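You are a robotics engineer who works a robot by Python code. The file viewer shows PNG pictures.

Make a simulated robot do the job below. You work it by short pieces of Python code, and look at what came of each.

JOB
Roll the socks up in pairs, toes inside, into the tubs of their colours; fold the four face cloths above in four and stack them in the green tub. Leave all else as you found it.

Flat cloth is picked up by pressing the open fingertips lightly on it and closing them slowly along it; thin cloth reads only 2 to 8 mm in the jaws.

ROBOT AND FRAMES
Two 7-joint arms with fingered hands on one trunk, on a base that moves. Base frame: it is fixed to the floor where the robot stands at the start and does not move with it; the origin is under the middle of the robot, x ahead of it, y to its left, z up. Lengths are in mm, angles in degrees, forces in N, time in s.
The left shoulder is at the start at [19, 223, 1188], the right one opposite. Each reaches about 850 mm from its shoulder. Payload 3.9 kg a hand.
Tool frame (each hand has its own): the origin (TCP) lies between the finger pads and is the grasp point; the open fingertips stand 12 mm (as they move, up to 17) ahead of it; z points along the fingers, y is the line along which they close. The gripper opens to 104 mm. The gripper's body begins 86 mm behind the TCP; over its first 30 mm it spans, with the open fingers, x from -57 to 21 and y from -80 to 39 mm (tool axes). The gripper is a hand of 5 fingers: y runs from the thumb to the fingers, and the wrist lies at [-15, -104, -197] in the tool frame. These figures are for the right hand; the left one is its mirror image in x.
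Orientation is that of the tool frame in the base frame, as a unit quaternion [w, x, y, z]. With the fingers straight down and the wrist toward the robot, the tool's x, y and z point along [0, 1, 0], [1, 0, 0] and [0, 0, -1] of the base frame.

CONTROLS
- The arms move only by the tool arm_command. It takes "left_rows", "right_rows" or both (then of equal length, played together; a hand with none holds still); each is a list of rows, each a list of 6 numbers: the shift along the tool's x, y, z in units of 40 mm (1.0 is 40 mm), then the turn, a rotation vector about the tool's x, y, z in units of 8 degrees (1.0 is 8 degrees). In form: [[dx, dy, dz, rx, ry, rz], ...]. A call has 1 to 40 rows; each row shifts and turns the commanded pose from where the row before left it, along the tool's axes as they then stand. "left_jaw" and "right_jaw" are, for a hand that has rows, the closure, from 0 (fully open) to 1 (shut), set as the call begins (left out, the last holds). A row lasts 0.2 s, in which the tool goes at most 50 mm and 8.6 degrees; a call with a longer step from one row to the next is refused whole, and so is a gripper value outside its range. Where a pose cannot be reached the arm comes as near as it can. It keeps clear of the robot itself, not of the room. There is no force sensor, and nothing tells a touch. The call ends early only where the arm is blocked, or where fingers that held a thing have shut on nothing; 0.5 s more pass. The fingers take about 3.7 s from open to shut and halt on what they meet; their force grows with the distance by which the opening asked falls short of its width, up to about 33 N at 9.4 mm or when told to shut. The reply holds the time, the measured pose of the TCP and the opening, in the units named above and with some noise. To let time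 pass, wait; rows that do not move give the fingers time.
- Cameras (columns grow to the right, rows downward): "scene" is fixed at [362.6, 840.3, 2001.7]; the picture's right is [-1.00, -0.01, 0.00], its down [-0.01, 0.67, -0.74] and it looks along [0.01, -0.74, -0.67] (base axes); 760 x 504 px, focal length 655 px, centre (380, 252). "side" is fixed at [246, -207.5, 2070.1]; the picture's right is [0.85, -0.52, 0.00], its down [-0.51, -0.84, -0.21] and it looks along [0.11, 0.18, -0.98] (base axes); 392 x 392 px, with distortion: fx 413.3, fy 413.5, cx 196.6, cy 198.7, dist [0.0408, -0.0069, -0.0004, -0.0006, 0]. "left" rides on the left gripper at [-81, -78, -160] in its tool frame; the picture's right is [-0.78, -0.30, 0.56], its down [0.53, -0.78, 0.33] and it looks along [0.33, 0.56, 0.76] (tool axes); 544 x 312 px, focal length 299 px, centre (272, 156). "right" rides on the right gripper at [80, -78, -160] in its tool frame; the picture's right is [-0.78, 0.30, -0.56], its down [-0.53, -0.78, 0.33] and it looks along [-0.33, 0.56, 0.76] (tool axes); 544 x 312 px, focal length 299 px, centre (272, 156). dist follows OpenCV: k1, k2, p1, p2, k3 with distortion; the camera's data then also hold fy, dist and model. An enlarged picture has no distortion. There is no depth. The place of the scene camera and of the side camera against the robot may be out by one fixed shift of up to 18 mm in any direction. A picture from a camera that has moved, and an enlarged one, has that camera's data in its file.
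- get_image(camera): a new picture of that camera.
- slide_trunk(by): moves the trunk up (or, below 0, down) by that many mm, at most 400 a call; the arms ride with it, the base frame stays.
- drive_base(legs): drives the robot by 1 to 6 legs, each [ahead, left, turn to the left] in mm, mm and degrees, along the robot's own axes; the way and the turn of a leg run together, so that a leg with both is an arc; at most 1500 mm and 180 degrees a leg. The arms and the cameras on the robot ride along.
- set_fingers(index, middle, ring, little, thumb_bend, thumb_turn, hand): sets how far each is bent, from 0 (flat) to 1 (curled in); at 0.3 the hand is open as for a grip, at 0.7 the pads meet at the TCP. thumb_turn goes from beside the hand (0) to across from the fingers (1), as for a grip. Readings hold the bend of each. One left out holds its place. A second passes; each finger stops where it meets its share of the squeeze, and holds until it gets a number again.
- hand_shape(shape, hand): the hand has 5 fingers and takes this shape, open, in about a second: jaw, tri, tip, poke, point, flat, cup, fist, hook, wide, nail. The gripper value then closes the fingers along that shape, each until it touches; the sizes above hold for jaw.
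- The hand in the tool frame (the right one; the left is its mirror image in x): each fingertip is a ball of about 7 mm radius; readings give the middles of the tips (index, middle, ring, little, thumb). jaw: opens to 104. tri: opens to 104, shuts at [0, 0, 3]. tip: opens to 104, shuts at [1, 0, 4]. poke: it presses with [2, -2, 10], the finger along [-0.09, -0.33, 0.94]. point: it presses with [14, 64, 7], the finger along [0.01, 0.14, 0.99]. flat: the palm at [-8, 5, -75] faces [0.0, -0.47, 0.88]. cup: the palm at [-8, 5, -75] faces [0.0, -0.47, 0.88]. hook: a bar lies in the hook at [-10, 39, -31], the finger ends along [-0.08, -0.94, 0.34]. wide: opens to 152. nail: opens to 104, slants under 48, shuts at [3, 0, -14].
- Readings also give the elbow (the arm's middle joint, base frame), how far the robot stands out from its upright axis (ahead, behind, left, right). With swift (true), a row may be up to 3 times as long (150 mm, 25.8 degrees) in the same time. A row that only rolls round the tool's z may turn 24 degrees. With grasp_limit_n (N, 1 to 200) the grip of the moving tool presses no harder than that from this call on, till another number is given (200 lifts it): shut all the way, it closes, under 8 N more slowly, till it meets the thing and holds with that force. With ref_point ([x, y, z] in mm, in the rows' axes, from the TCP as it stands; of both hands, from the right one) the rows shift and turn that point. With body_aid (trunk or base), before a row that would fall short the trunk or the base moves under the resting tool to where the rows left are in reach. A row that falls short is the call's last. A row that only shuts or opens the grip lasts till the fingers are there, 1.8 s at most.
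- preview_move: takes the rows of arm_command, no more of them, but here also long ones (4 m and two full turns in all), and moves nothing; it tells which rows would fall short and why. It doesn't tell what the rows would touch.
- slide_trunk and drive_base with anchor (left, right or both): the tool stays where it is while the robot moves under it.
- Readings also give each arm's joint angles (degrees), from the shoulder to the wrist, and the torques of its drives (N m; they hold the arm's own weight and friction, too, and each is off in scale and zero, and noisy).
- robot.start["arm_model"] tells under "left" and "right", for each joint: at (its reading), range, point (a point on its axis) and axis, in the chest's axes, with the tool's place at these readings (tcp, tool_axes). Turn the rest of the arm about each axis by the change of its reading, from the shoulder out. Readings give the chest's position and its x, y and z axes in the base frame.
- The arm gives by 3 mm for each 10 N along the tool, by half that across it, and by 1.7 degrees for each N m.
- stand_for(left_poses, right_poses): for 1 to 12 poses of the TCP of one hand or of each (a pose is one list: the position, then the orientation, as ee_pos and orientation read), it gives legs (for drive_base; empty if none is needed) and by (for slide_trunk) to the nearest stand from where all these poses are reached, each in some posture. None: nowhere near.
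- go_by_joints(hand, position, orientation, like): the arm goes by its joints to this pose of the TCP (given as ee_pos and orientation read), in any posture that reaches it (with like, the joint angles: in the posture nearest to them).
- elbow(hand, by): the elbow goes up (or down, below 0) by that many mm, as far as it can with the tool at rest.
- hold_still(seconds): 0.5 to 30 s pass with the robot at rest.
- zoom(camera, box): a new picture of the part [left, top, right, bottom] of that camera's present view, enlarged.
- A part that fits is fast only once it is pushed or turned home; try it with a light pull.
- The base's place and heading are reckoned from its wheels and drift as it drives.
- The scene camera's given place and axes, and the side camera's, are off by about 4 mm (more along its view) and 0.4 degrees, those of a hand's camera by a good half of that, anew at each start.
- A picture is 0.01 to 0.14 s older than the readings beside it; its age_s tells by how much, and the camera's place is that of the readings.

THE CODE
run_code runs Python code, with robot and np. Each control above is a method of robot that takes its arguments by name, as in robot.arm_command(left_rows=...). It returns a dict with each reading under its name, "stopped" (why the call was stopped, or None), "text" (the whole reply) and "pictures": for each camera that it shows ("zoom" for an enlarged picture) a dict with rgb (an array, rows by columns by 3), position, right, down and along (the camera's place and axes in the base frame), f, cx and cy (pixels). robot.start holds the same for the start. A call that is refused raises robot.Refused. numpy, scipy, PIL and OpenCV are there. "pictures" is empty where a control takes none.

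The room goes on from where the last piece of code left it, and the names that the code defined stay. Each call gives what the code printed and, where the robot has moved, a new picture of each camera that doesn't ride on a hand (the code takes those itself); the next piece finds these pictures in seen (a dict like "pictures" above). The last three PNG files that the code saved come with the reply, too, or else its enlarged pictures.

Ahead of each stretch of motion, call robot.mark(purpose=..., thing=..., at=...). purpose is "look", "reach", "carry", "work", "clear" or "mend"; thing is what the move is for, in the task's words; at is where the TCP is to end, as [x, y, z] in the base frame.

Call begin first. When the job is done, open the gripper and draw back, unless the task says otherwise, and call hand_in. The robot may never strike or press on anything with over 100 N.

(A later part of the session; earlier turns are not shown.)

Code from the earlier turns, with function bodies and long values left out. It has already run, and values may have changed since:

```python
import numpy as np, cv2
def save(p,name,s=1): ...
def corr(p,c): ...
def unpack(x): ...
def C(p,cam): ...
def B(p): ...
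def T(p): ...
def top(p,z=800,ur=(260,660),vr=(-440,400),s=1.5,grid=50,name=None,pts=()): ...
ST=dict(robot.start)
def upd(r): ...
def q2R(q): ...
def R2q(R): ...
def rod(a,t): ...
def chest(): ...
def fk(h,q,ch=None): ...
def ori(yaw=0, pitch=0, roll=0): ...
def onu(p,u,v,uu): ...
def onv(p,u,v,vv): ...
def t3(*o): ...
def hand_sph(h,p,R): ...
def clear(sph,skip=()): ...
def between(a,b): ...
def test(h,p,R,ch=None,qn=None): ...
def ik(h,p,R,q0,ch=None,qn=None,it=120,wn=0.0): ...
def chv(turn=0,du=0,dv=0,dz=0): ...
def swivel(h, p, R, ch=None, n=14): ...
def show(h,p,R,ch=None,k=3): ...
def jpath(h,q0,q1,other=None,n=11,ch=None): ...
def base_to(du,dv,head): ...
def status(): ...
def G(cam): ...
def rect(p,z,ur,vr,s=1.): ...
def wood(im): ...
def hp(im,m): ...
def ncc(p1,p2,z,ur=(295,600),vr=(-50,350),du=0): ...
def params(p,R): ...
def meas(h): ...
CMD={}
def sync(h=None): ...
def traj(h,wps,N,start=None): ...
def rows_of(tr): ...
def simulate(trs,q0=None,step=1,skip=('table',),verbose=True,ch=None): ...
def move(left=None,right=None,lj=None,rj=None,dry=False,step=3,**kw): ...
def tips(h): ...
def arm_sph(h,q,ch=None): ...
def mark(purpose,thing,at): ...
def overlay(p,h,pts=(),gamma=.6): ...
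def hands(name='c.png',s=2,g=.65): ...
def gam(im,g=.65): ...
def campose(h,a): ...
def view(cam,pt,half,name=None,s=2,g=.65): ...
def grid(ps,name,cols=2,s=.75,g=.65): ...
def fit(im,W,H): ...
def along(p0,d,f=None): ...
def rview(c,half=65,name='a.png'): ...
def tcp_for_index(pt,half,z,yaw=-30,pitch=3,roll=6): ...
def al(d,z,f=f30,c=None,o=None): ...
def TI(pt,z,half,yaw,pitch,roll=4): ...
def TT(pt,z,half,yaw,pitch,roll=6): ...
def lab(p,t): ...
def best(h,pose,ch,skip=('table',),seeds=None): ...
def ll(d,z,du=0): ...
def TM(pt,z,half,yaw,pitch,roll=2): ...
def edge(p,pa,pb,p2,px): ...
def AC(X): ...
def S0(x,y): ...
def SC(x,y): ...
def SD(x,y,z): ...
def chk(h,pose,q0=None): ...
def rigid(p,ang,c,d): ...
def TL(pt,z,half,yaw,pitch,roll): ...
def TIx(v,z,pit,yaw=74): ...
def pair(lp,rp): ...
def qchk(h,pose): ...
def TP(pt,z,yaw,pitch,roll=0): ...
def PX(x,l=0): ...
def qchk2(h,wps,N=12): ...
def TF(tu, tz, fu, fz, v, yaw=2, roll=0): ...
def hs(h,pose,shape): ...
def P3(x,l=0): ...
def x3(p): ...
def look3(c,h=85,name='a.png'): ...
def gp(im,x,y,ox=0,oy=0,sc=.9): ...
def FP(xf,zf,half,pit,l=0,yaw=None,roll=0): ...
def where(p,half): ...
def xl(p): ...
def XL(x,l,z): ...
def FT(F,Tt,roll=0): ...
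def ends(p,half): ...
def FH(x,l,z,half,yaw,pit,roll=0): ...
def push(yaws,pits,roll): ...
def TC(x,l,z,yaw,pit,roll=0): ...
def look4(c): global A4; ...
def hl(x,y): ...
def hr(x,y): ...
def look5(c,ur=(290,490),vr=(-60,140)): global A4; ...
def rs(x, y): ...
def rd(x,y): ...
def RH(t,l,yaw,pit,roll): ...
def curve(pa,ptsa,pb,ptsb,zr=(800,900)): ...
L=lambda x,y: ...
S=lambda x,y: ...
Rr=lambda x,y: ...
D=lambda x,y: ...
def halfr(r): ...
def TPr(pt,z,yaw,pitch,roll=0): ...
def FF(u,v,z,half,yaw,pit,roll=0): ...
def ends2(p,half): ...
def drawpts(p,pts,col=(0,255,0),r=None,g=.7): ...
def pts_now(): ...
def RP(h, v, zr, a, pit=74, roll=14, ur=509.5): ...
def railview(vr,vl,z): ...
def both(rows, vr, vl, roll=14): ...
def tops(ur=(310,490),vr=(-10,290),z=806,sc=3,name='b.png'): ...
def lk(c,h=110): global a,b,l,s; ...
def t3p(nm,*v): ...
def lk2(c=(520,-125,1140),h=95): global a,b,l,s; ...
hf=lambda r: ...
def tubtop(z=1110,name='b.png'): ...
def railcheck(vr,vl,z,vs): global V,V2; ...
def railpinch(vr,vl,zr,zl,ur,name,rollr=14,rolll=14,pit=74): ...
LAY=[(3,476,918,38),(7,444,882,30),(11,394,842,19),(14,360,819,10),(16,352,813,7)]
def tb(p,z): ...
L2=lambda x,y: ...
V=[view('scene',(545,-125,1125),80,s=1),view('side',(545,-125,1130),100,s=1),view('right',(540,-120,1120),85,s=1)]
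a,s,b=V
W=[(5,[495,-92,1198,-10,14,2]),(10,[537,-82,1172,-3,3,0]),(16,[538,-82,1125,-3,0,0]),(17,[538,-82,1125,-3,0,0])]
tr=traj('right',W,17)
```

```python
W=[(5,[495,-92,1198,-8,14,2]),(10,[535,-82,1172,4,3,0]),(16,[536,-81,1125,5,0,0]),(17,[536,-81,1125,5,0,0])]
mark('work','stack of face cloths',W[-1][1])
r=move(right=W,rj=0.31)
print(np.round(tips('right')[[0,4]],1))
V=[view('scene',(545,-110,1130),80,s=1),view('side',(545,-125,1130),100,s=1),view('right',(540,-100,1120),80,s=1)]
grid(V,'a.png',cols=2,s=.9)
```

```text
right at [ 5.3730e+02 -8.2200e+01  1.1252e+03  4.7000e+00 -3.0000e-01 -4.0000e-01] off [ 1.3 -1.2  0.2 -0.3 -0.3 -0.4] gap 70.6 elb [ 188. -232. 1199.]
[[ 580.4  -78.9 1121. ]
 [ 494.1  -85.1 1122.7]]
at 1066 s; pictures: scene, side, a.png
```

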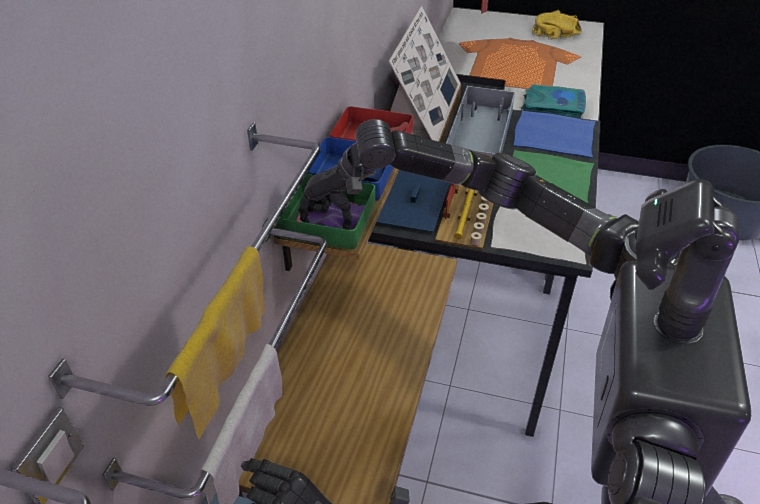

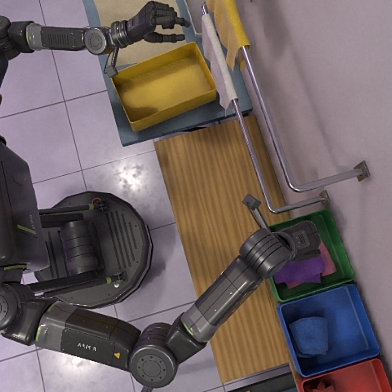

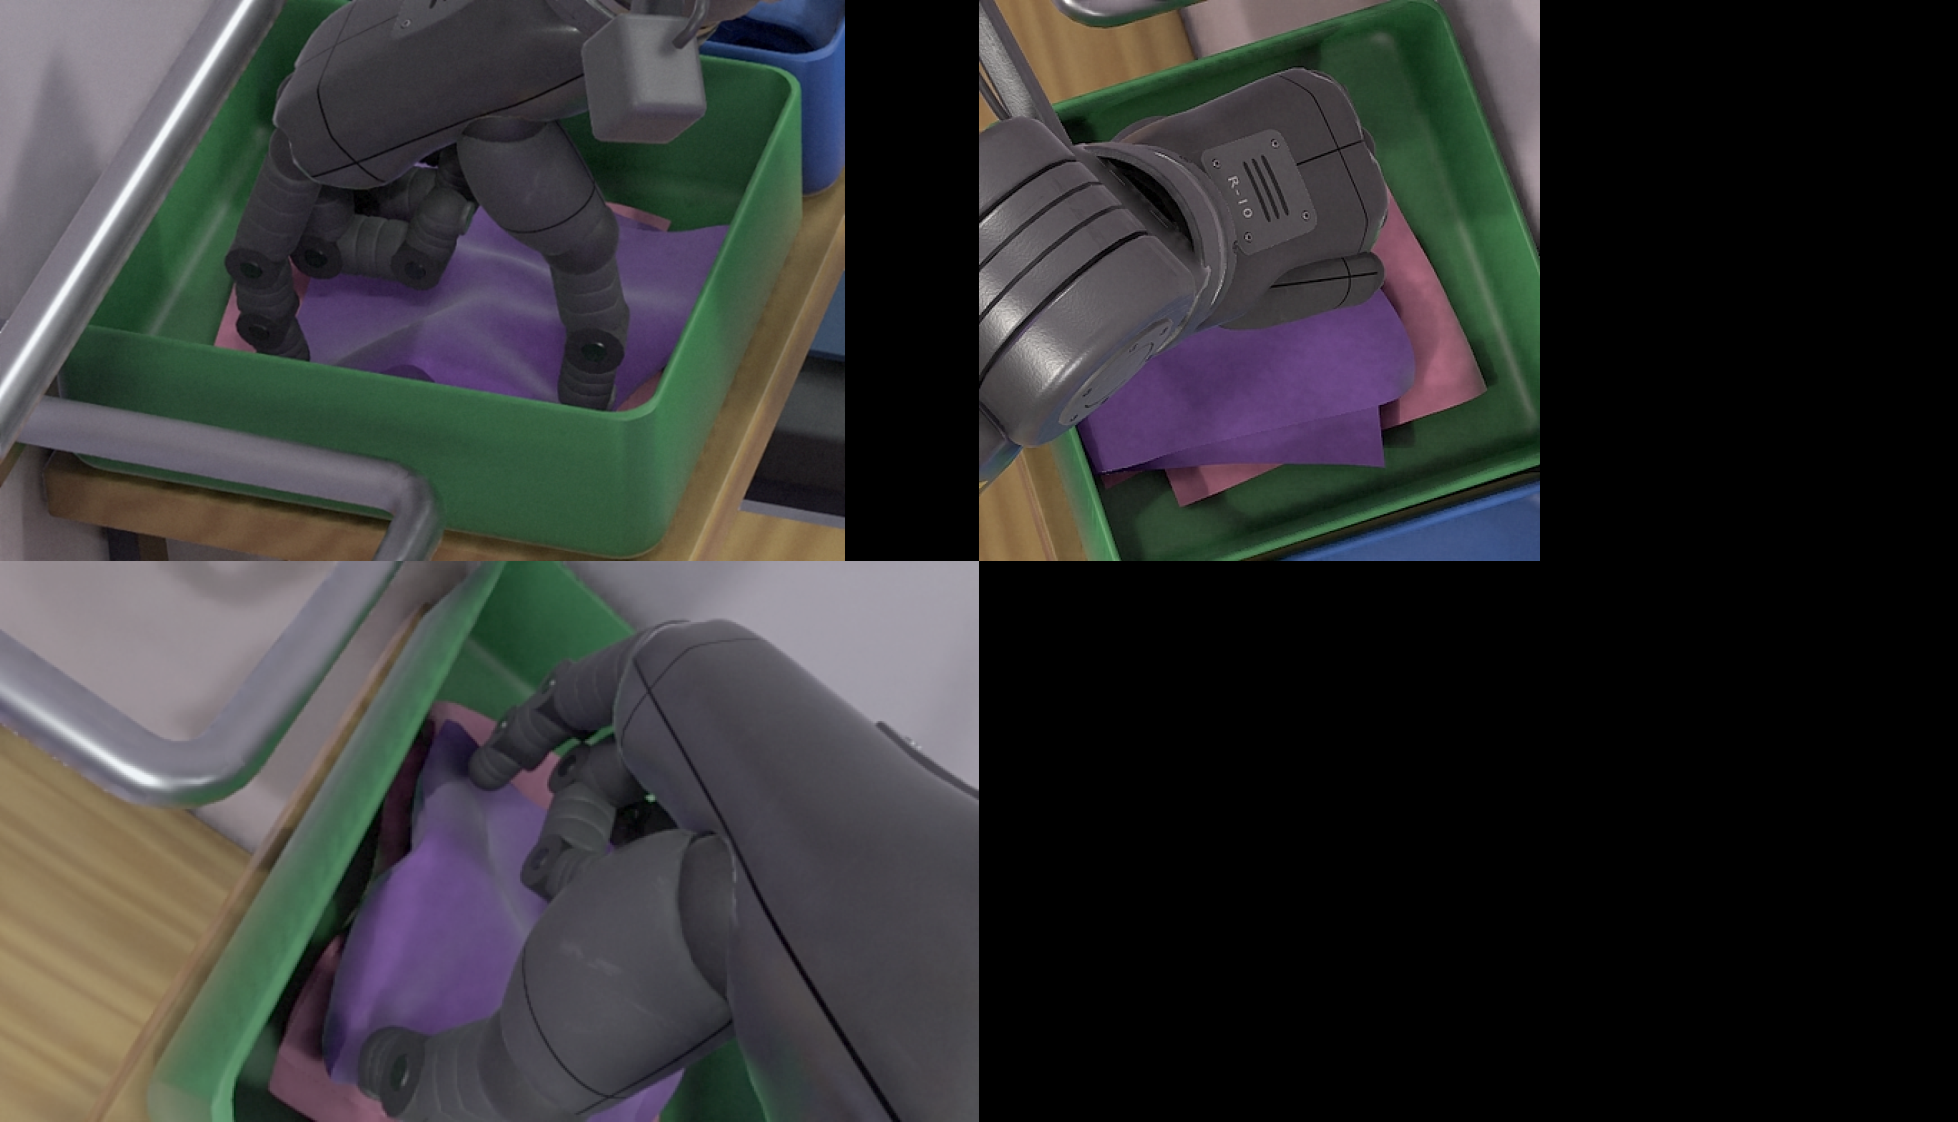

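```python
W=[(5,[535,-82,1178,4,3,0]),(10,[440,-65,1200,2,22,4]),(16,[385,70,1180,0,50,10]),(22,[405,235,1145,0,69,17]),(26,[440,293,1134,0,74,20])]
trs=move(right=W,dry=True,step=3)
```

```text
max step 31.5 5.1
 0 r [ 92  36 -63  69  64 -81  24] e0 [(-8, 'tubs', 'thm'), (33, 'wall', 'lit')] | (478, 'fm', 'cam')
 3 r [ 94  35 -62  68  64 -83  24] e0 [(21, 'tubs', 'thm'), (35, 'wall', 'lit')] | (485, 'fm', 'cam')
 6 r [ 96  37 -61  73  63 -84  27] e0 [(46, 'tubs', 'thm'), (47, 'wall', 'fm')] | (491, 'fm', 'cam')
 9 r [ 91  51 -57 103  59 -80  44] e0 [(71, 'tubs', 'thm'), (84, 'uprail', 'kn')] | (472, 'cam', 'cam')
12 r [ 85  57 -56 123  45 -76  61] e0 [(84, 'tubs', 'fm'), (109, 'lowrail', 'fm')] | (425, 'cam', 'cam')
15 r [ 79  48 -63 136  16 -82  76] e0 [(104, 'tubs', 'lit'), (128, 'lowrail', 'fm')] | (338, 'cam', 'cam')
18 r [ 73  34 -72 133 -11 -85  82] e0 [(128, 'lrail2', 'fm'), (147, 'tubs', 'lit')] | (254, 'cam', 'cam')
21 r [ 69  21 -81 120 -31 -81  87] e0 [(109, 'upcloth', 'fm'), (113, 'lrail2', 'fm')] | (168, 'cam', 'cam')
24 r [ 69  12 -84 106 -40 -74  94] e0 [(81, 'upcloth', 'fm'), (82, 'lowcloth', 'fm')] | (110, 'cam', 'cam')
26 r [ 69   9 -85 100 -43 -71  98] e0 [(63, 'lowcloth', 'fm'), (67, 'upcloth', 'fm')] | (92, 'cam', 'cam')
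every row is in reach
right fingertips at the last pose, as now bent (base frame): [[518.0, 163.0, 1173.0], [457.0, 152.0, 1141.0], [449.0, 136.0, 1139.0], [444.0, 124.0, 1138.0], [494.0, 169.0, 1090.0]]
at 1066 s; pictures: scene, side
```

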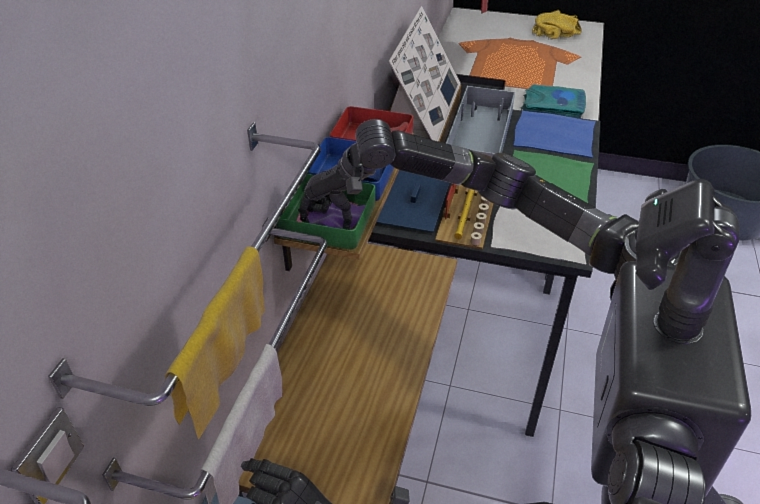

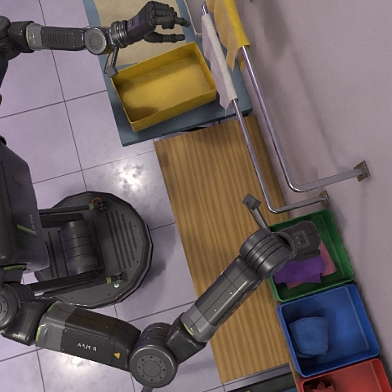

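```python
mark('clear','stack of face cloths',[535,-82,1180])
r=move(right=[(5,[534,-82,1180,4,3,0])])
mark('reach','white face cloth',[440,293,1134])
r=move(right=[(5,[445,-68,1200,2,22,4]),(11,[385,70,1180,0,50,10]),(17,[405,235,1145,0,69,17]),(21,[442,293,1134,0,74,20])],rj=0.66)
V=[view('scene',(545,-125,1125),80,s=1),view('side',(545,-125,1130),100,s=1)]
a,s=V;grid(V,'b.png',cols=2,s=.9)
railcheck(293,492,1139.5,(274,293,492,513))
```

```text
right at [ 5.358e+02 -8.240e+01  1.179e+03  3.800e+00  2.800e+00 -4.000e-01] off [ 1.8 -0.4 -1.  -0.2 -0.2 -0.4] gap 70.8 elb [ 189. -228. 1222.]
right at [4.4380e+02 2.9280e+02 1.1325e+03 4.0000e-01 7.4000e+01 1.9400e+01] off [ 1.8 -0.2 -1.5  0.4 -0.  -0.6] gap 36.5 elb [ 212.  -91. 1065.]
at 1072 s; pictures: scene, side, b.png, a.png, c.png
```

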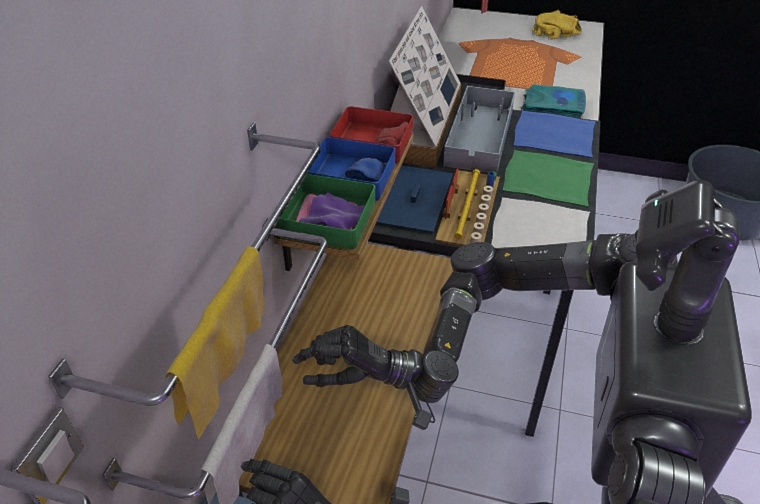

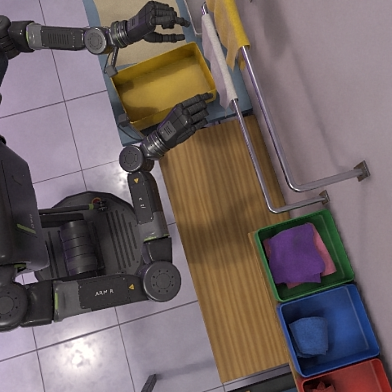

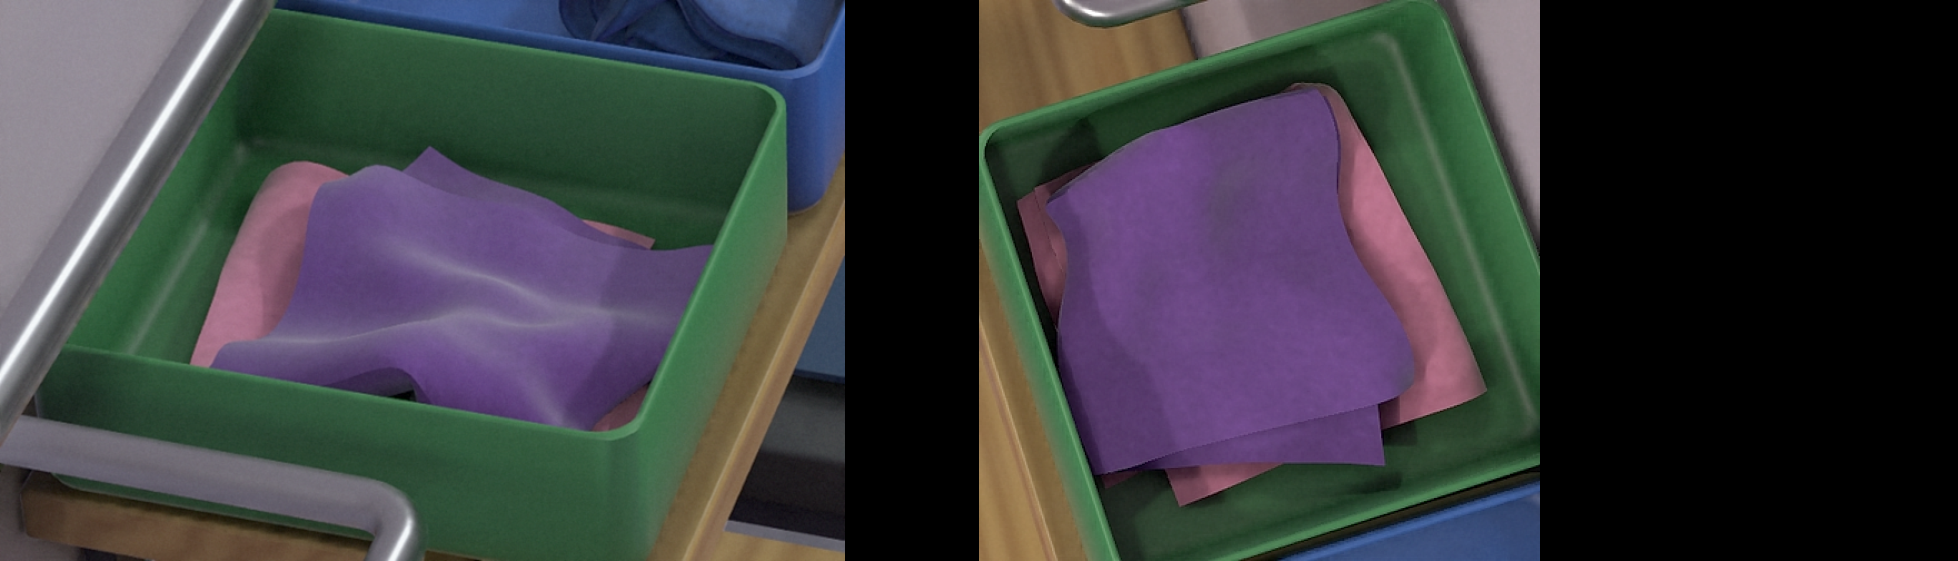

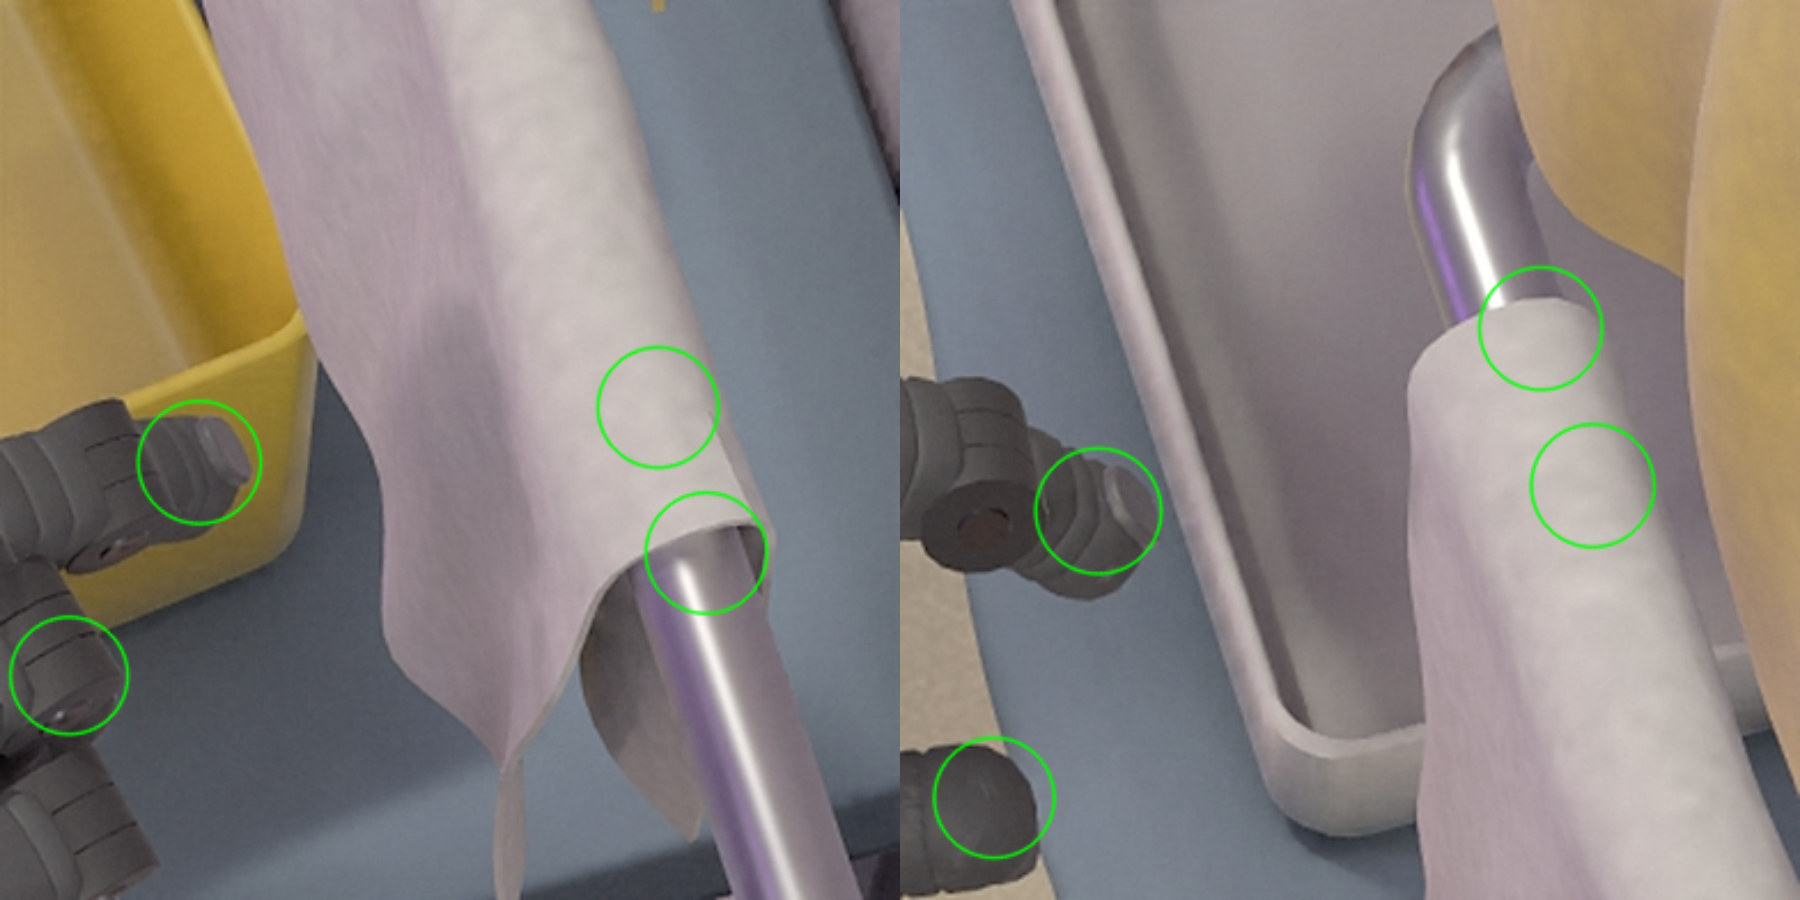

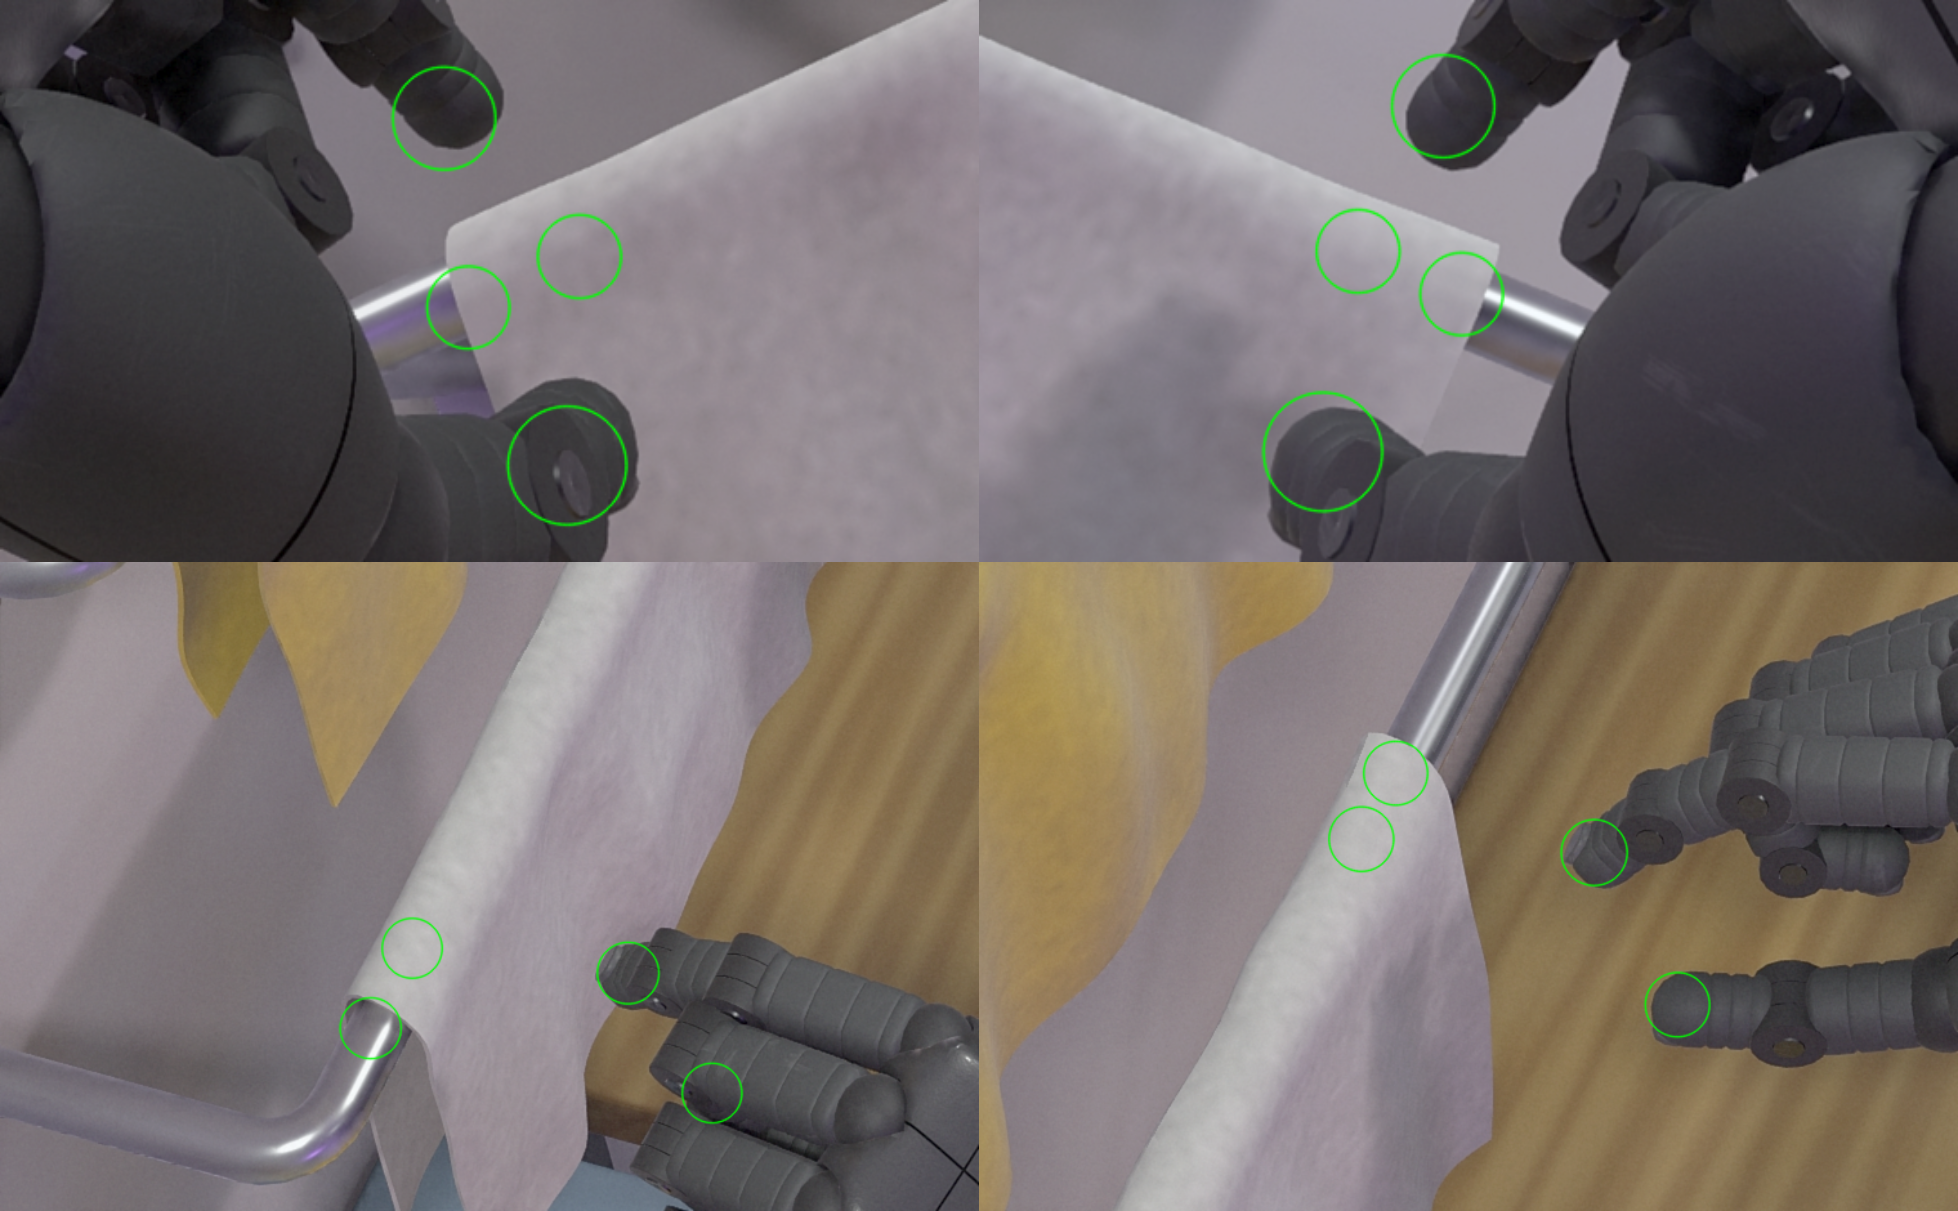

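```python
r=railpinch(293.5,491,1141,1139.5,507.8,'white face cloth',rollr=20,rolll=14)
V=railview(293,492,1139.5)
```

```text
left at [ 5.0370e+02  4.9270e+02  1.1406e+03  3.0000e-01  7.4200e+01 -1.4600e+01] off [ 1.6  1.  -0.5  0.3  0.2 -0.6] gap 35.5 elb [  15.  649. 1021.]
right at [5.0430e+02 2.9200e+02 1.1416e+03 4.0000e-01 7.4000e+01 1.9400e+01] off [ 2.1 -0.4 -1.   0.4 -0.  -0.6] gap 36.5 elb [ 219.  -83. 1081.]
[[ 514.1  492.3 1163.5]
 [ 500.3  492.1 1115.6]] [[ 514.2  293.4 1163.9]
 [ 499.6  293.3 1116.2]]
left at [ 4.8550e+02  4.9290e+02  1.1459e+03  6.0000e-01  7.4100e+01 -1.4700e+01] off [ 1.7  1.2 -0.5  0.6  0.1 -0.7] gap 0.0 elb [-1.000e+00  6.610e+02  1.034e+03]
right at [4.8600e+02 2.9160e+02 1.1464e+03 4.0000e-01 7.4000e+01 1.9400e+01] off [ 2.  -0.9 -1.4  0.4 -0.  -0.6] gap 2.4 elb [ 218.  -87. 1079.]
[[ 489.7  489.6 1149.7]
 [ 485.2  490.8 1136.3]] [[ 490.9  293.7 1152.2]
 [ 484.8  292.5 1137.1]]
at 1080 s; pictures: scene, side, a.png
```

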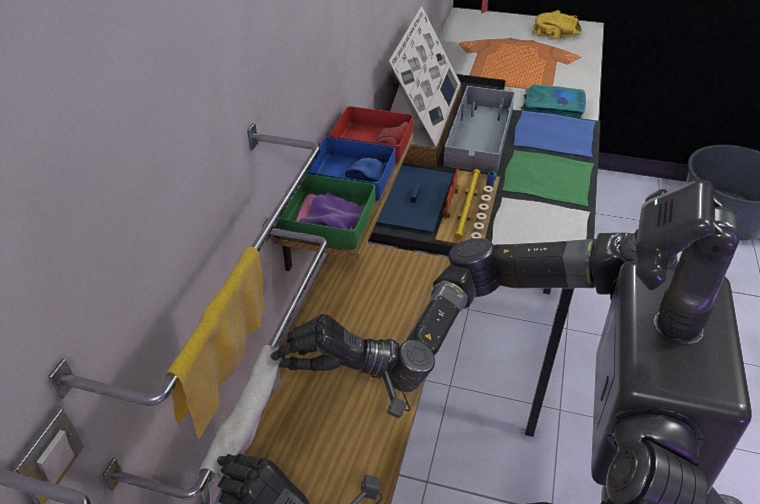

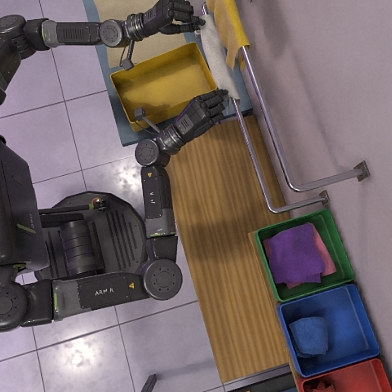

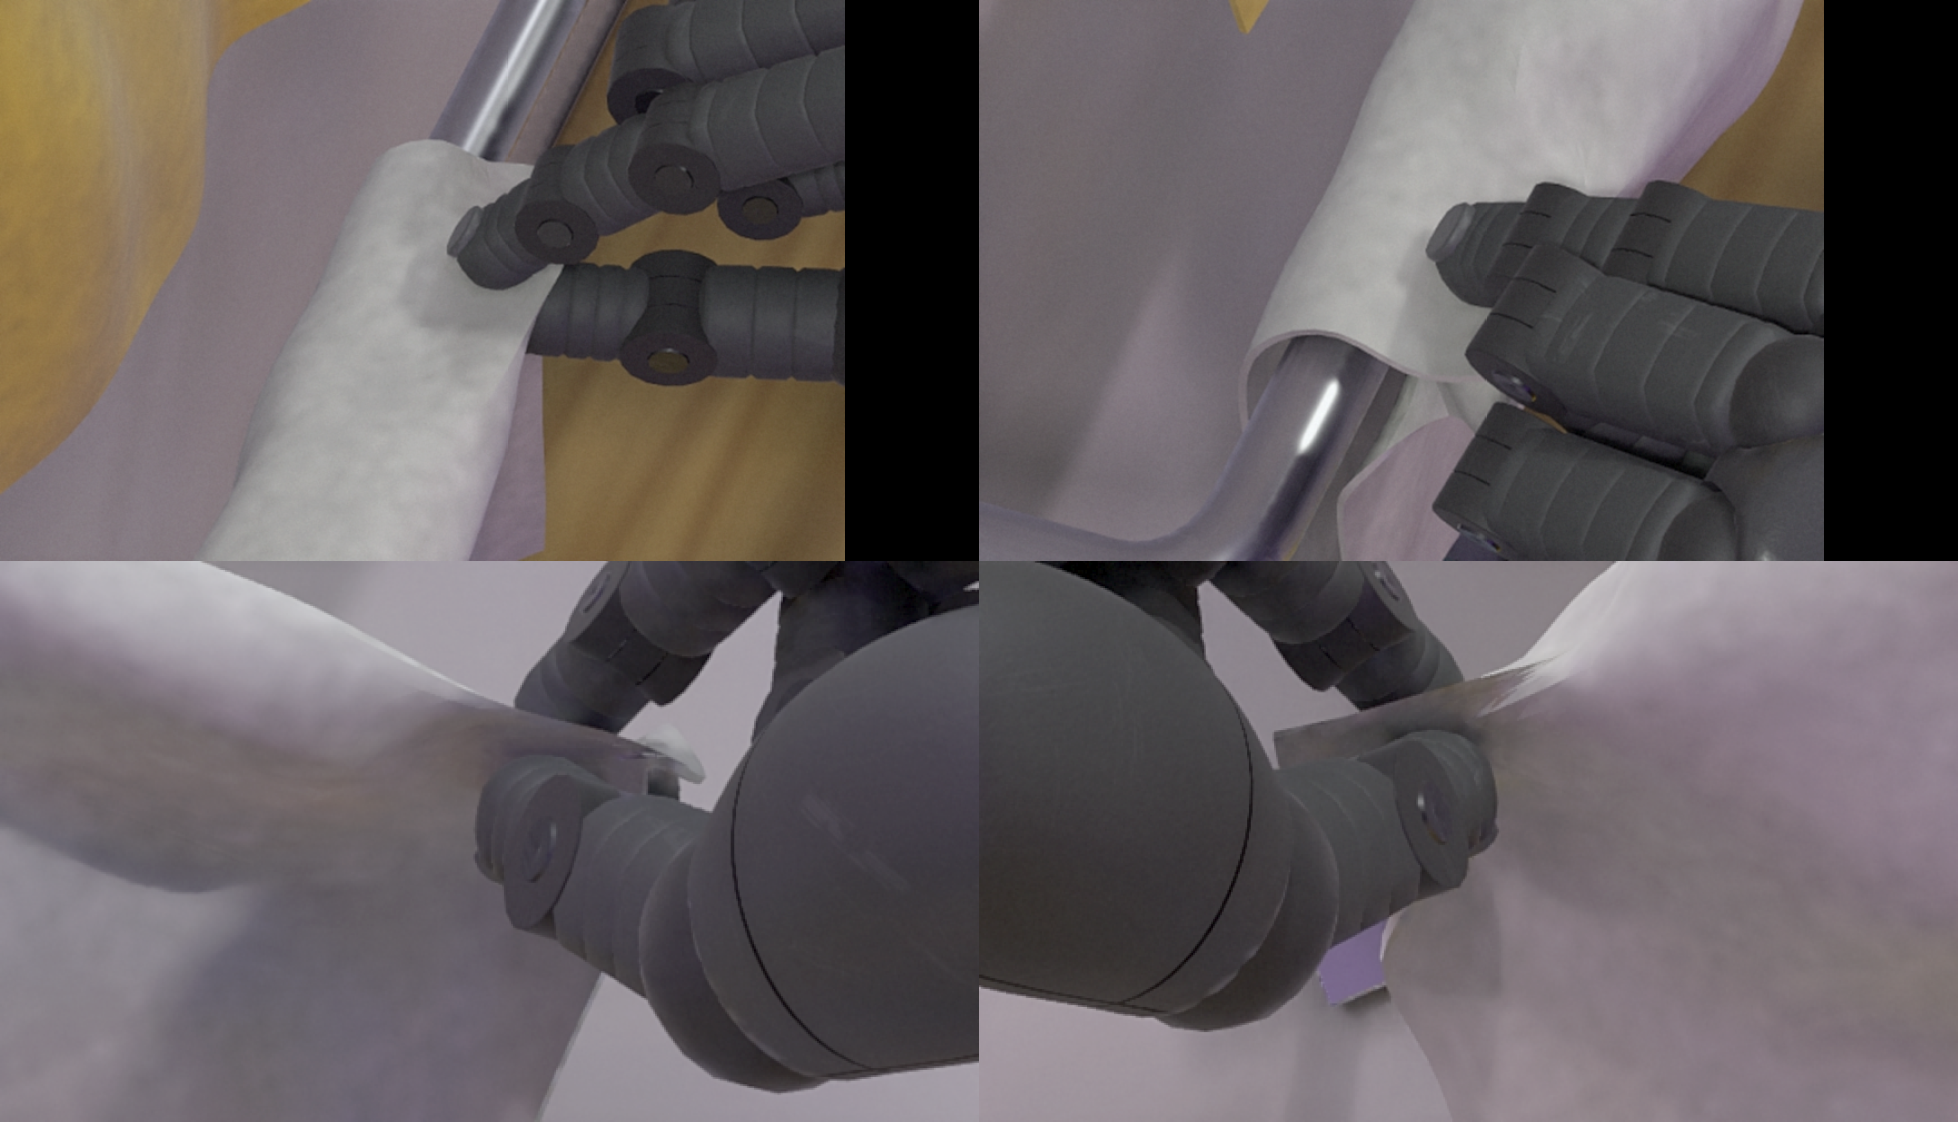

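```python
print(CMD)
vr,vl=CMD['right'][1],CMD['left'][1]
WL,WR=both([(5,435,1156,72,0),(9,388,1154,67,-18),(15,382,1105,57,-150),(20,412,1000,45,-244),(24,470,945,42,-254)],vr,vl,14)
WR[0][1][5]=19;WR[1][1][5]=18;WR[2][1][5]=15
trs=move(left=WL,right=WR,dry=True,step=3)
```

```text
{'left': array([ 483.85411834,  491.72576569, 1146.36637107,    0.        ,
         74.        ,  -14.        ]), 'right': array([ 483.94237112,  292.47393957, 1147.841065  ,    0.        ,
         74.        ,   20.        ])}
max step 33.4 2.8
 0 l [ 27  59 -22 106 121  16 -57] e0 [(30, 'upcloth', 'fm'), (45, 'lowcloth', 'fm')] | r [ 71   9 -82  92 -42 -64 101] e0 [(28, 'upcloth', 'fm'), (43, 'lowcloth', 'fm')] | (89, 'cam', 'cam')
 3 l [ 24  65 -22 112 125  20 -57] e0 [(42, 'upcloth', 'fm'), (63, 'lowcloth', 'fm')] | r [ 71   9 -82  98 -40 -69  97] e0 [(40, 'upcloth', 'fm'), (60, 'lowcloth', 'fm')] | (88, 'cam', 'cam')
 6 l [ 15  74 -18 120 129  26 -54] e0 [(74, 'upcloth', 'fm'), (91, 'lowcloth', 'fm')] | r [ 70   9 -82 106 -37 -75  91] e0 [(72, 'upcloth', 'fm'), (89, 'lowcloth', 'fm')] | (85, 'cam', 'cam')
 9 l [  8  85 -16 129 137  34 -54] e0 [(103, 'upcloth', 'fm'), (116, 'lowcloth', 'fm')] | r [ 69  11 -81 115 -32 -82  86] e0 [(104, 'upcloth', 'fm'), (117, 'lowcloth', 'fm')] | (83, 'cam', 'cam')
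12 l [ 24  73 -28 135 158  39 -83] e0 [(107, 'upcloth', 'fm'), (110, 'lowcloth', 'fm')] | r [ 67  20 -79 123 -27 -84  85] e0 [(119, 'lrail2', 'fm'), (121, 'upcloth', 'fm')] | (78, 'cam', 'cam')
15 l [ 45  62 -55 137 162  56 -91] e0 [(99, 'lowcloth', 'fm'), (109, 'lrail2', 'fm')] | r [ 64  34 -78 131 -23 -80  87] e0 [(108, 'lrail2', 'fm'), (142, 'lowrail', 'lit')] | (73, 'cam', 'cam')
18 l [ 60  50 -78 131 162  67 -86] e0 [(77, 'lowcloth', 'fm'), (92, 'lrail2', 'fm')] | r [ 60  47 -77 131 -18 -69  93] e0 [(70, 'shelf', 'lit'), (76, 'tubs', 'lit')] | (70, 'cam', 'cam')
21 l [ 54  41 -75 119 162  63 -89] e0 [(41, 'lowcloth', 'fm'), (102, 'lrail2', 'fm')] | r [ 57  50 -78 121 -19 -58  98] e0 [(40, 'shelf', 'lit'), (59, 'tubs', 'lit')] | (70, 'cam', 'cam')
24 l [ 54  37 -76 107 161  56 -86] e0 [(8, 'lowcloth', 'lit'), (74, 'tray', 'fore')] | r [ 57  47 -79 109 -19 -50 100] e0 [(58, 'shelf', 'kn'), (73, 'bracket', 'kn')] | (70, 'cam', 'cam')
every row is in reach
left fingertips at the last pose, as now bent (base frame): [[523.0, 102.0, 946.0], [487.0, 137.0, 982.0], [489.0, 155.0, 983.0], [490.0, 168.0, 984.0], [512.0, 106.0, 936.0]]
right fingertips at the last pose, as now bent (base frame): [[472.0, -89.0, 946.0], [422.0, -100.0, 983.0], [414.0, -116.0, 983.0], [408.0, -128.0, 984.0], [459.0, -86.0, 937.0]]
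at 1080 s; pictures: scene, side
```

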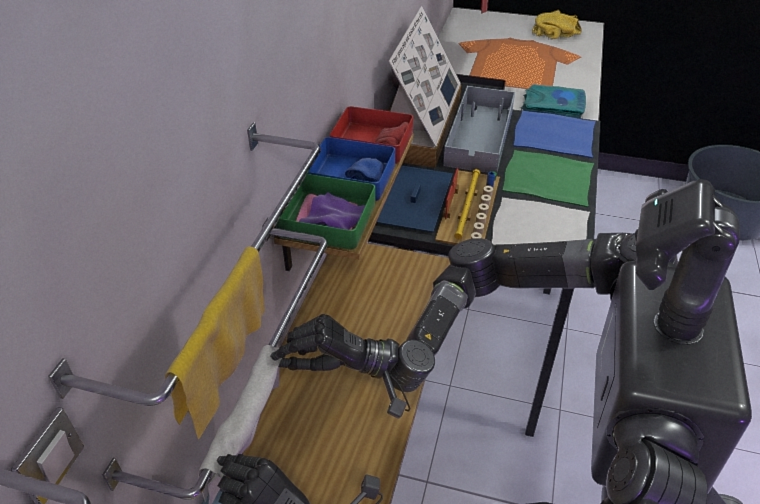

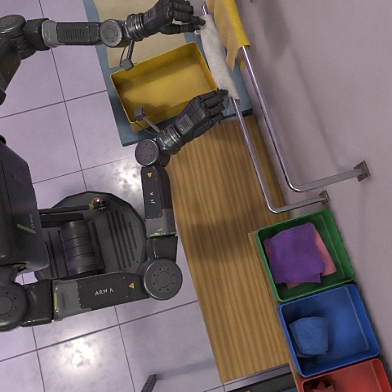

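```python
rowsW=[(5,435,1156,72,0),(9,388,1154,67,-18),(15,382,1105,57,-150),(20,412,1000,45,-244),(24,470,945,42,-254)]+[(24+x[0],x[1],x[2],x[3],-254) for x in LAY]
WL,WR=both(rowsW,vr,vl,14)
WR[0][1][5]=19;WR[1][1][5]=18;WR[2][1][5]=15
trs=move(left=WL,right=WR,dry=True,step=4)
```

```text
max step 33.4 3.3
 0 l [ 27  59 -22 106 121  16 -57] e0 [(30, 'upcloth', 'fm'), (45, 'lowcloth', 'fm')] | r [ 71   9 -82  92 -42 -64 101] e0 [(28, 'upcloth', 'fm'), (43, 'lowcloth', 'fm')] | (89, 'cam', 'cam')
 4 l [ 21  68 -21 115 127  22 -57] e0 [(52, 'upcloth', 'fm'), (73, 'lowcloth', 'fm')] | r [ 71   9 -82 100 -39 -71  95] e0 [(50, 'upcloth', 'fm'), (70, 'lowcloth', 'fm')] | (87, 'cam', 'cam')
 8 l [  8  83 -15 127 133  33 -52] e0 [(98, 'upcloth', 'fm'), (112, 'lowcloth', 'fm')] | r [ 69  10 -82 112 -34 -81  87] e0 [(97, 'upcloth', 'fm'), (111, 'lowcloth', 'fm')] | (84, 'cam', 'cam')
12 l [ 24  73 -28 135 158  39 -83] e0 [(107, 'upcloth', 'fm'), (110, 'lowcloth', 'fm')] | r [ 67  20 -79 123 -27 -84  85] e0 [(119, 'lrail2', 'fm'), (121, 'upcloth', 'fm')] | (78, 'cam', 'cam')
16 l [ 51  58 -63 137 162  60 -91] e0 [(94, 'lowcloth', 'fm'), (104, 'lrail2', 'fm')] | r [ 63  38 -77 132 -21 -77  89] e0 [(104, 'lrail2', 'fm'), (124, 'tubs', 'lit')] | (72, 'cam', 'cam')
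20 l [ 54  43 -75 124 162  66 -90] e0 [(56, 'lowcloth', 'fm'), (98, 'lrail2', 'fm')] | r [ 57  51 -78 125 -18 -61  97] e0 [(39, 'shelf', 'lit'), (54, 'tubs', 'lit')] | (70, 'cam', 'cam')
24 l [ 54  37 -76 107 161  56 -86] e0 [(8, 'lowcloth', 'lit'), (74, 'tray', 'fore')] | r [ 57  47 -79 109 -19 -50 100] e0 [(58, 'shelf', 'kn'), (73, 'bracket', 'kn')] | (70, 'cam', 'cam')
28 l [ 44  34 -66 103 162  51 -94] e14 [(45, 'tray', 'fore'), (46, 'lowcloth', 'fm')] | r [ 57  45 -80 105 -14 -48  99] e0 [(89, 'shelf', 'palm'), (98, 'bracket', 'kn')] | (77, 'cam', 'cam')
32 l [  29   32  -54  107  162   54 -104] e41 [(28, 'tray', 'fore'), (80, 'ltable', 'fore')] | r [ 56  47 -83 109  -6 -51  97] e0 [(126, 'shelf', 'palm'), (135, 'bracket', 'kn')] | (87, 'cam', 'cam')
36 l [   4  -18  -11  111  162   61 -170] e27 [(92, 'tray', 'palm'), (96, 'ltable', 'lit')] | r [ 56  49 -86 113   5 -54  94] e0 [(164, 'shelf', 'heel'), (182, 'bracket', 'kn')] | (35, 'cam', 'cam')
40 l [   3  -19  -10  112  162   70 -170] e27 [(86, 'ltable', 'kn'), (90, 'tray', 'palm')] | r [ 57  49 -88 114  15 -55  91] e0 [(179, 'shelf', 'heel'), (197, 'tubs', 'heel')] | (36, 'cam', 'cam')
left hand would fall short: row 28, 30, 31, 32, 33, 34, 35, 36, 37, 38, 39 (row 28: joint 5 at its end (1 is at the shoulder); short by 5.0 mm and 1.0 degrees; another posture of the arm reaches the last pose; with body_aid the robot looks for a place from which the rows are in reach)
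left fingertips at the last pose, as now bent (base frame): [[409.0, 133.0, 810.0], [401.0, 160.0, 865.0], [403.0, 178.0, 868.0], [405.0, 191.0, 870.0], [394.0, 138.0, 809.0]]
right fingertips at the last pose, as now bent (base frame): [[358.0, -58.0, 810.0], [336.0, -77.0, 865.0], [328.0, -93.0, 868.0], [324.0, -105.0, 870.0], [342.0, -54.0, 810.0]]
at 1080 s; pictures: scene, side
```

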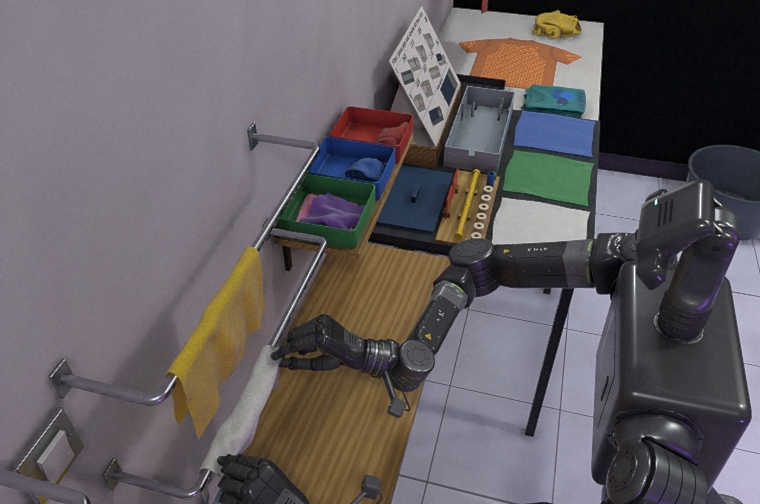

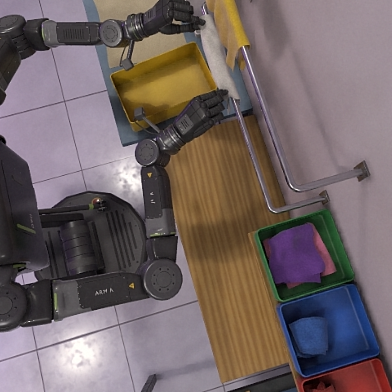

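```python
def both2(rows,half):
    # rows: (row,uc,vc,z,pitch,psi,rollL,rollR); the cloth turns rigidly by psi
    L_=[];R_=[]
    for n,u,v,z,p,ps,rl,rr in rows:
        d=np.array([-np.sin(np.radians(ps)),np.cos(np.radians(ps))])*half
        L_.append((n,[u+d[0],v+d[1],z,ps,p,-rl]));R_.append((n,[u-d[0],v-d[1],z,ps,p,rr]))
    return L_,R_
half=(vl-vr)/2;vc=(vl+vr)/2
def test(rows,N,pr=False):
    WL,WR=both2(rows,half);tl=traj('left',WL,N);q=np.array(ST['left_joint angles'],float);Q=[];em=0
    for i in range(N+1):
        q,e=ik('left',B(tl[i][:3]),ori(*tl[i][3:]),q,None,it=40);Q.append(q);em=max(em,e)
    Q=np.array(Q)
    if pr: print(Q[::2].round().astype(int))
    return Q[-1].round().astype(int),round(em,1),np.abs(np.diff(Q,axis=0)).max(0).round()
for ps in(-10,-15,-20,-25):
  for p1 in(50,42):
    rows=[(5,432,vc,1156,64,ps*.4,16,19),(10,385,vc-5,1150,p1,ps,20,16),(17,380,vc-140,1100,42,ps*.8,18,14),(22,412,vc-244,1000,42,ps*.25,15,14),(26,470,vc-254,945,42,0,14,14)]
    print(ps,p1,test(rows,26))
```

```text
-10 50 (array([ 56,  37, -78, 107, 161,  56, -85]), np.float64(26.3), array([94.,  9., 95.,  5.,  9.,  9., 26.]))
-10 42 (array([  85,   34, -114,  107,  -16,  -64,  123]), np.float64(3.9), array([87.,  7., 88.,  5., 79., 11., 82.]))
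-15 50 (array([ 37,  30, -53, 107, -18, -50,  73]), np.float64(0.0), array([11.,  7., 11.,  5., 30.,  6., 30.]))
-15 42 (array([ 71,  37, -97, 107, -18, -61, 110]), np.float64(0.0), array([60.,  6., 61.,  5., 44.,  9., 45.]))
-20 50 (array([ 34,  27, -48, 107, -17, -49,  68]), np.float64(0.0), array([ 8.,  7., 10.,  5., 24.,  7., 24.]))
-20 42 (array([ 40,  31, -57, 107, -18, -51,  77]), np.float64(0.0), array([14.,  7., 13.,  5., 25.,  8., 23.]))
-25 50 (array([ 31,  25, -45, 107, -17, -48,  64]), np.float64(0.0), array([ 6.,  8.,  8.,  5., 20.,  9., 20.]))
-25 42 (array([ 33,  26, -47, 107, -17, -49,  67]), np.float64(0.0), array([ 9.,  8.,  7.,  5., 22., 10., 20.]))
at 1080 s; pictures: none, as the robot has not moved
```

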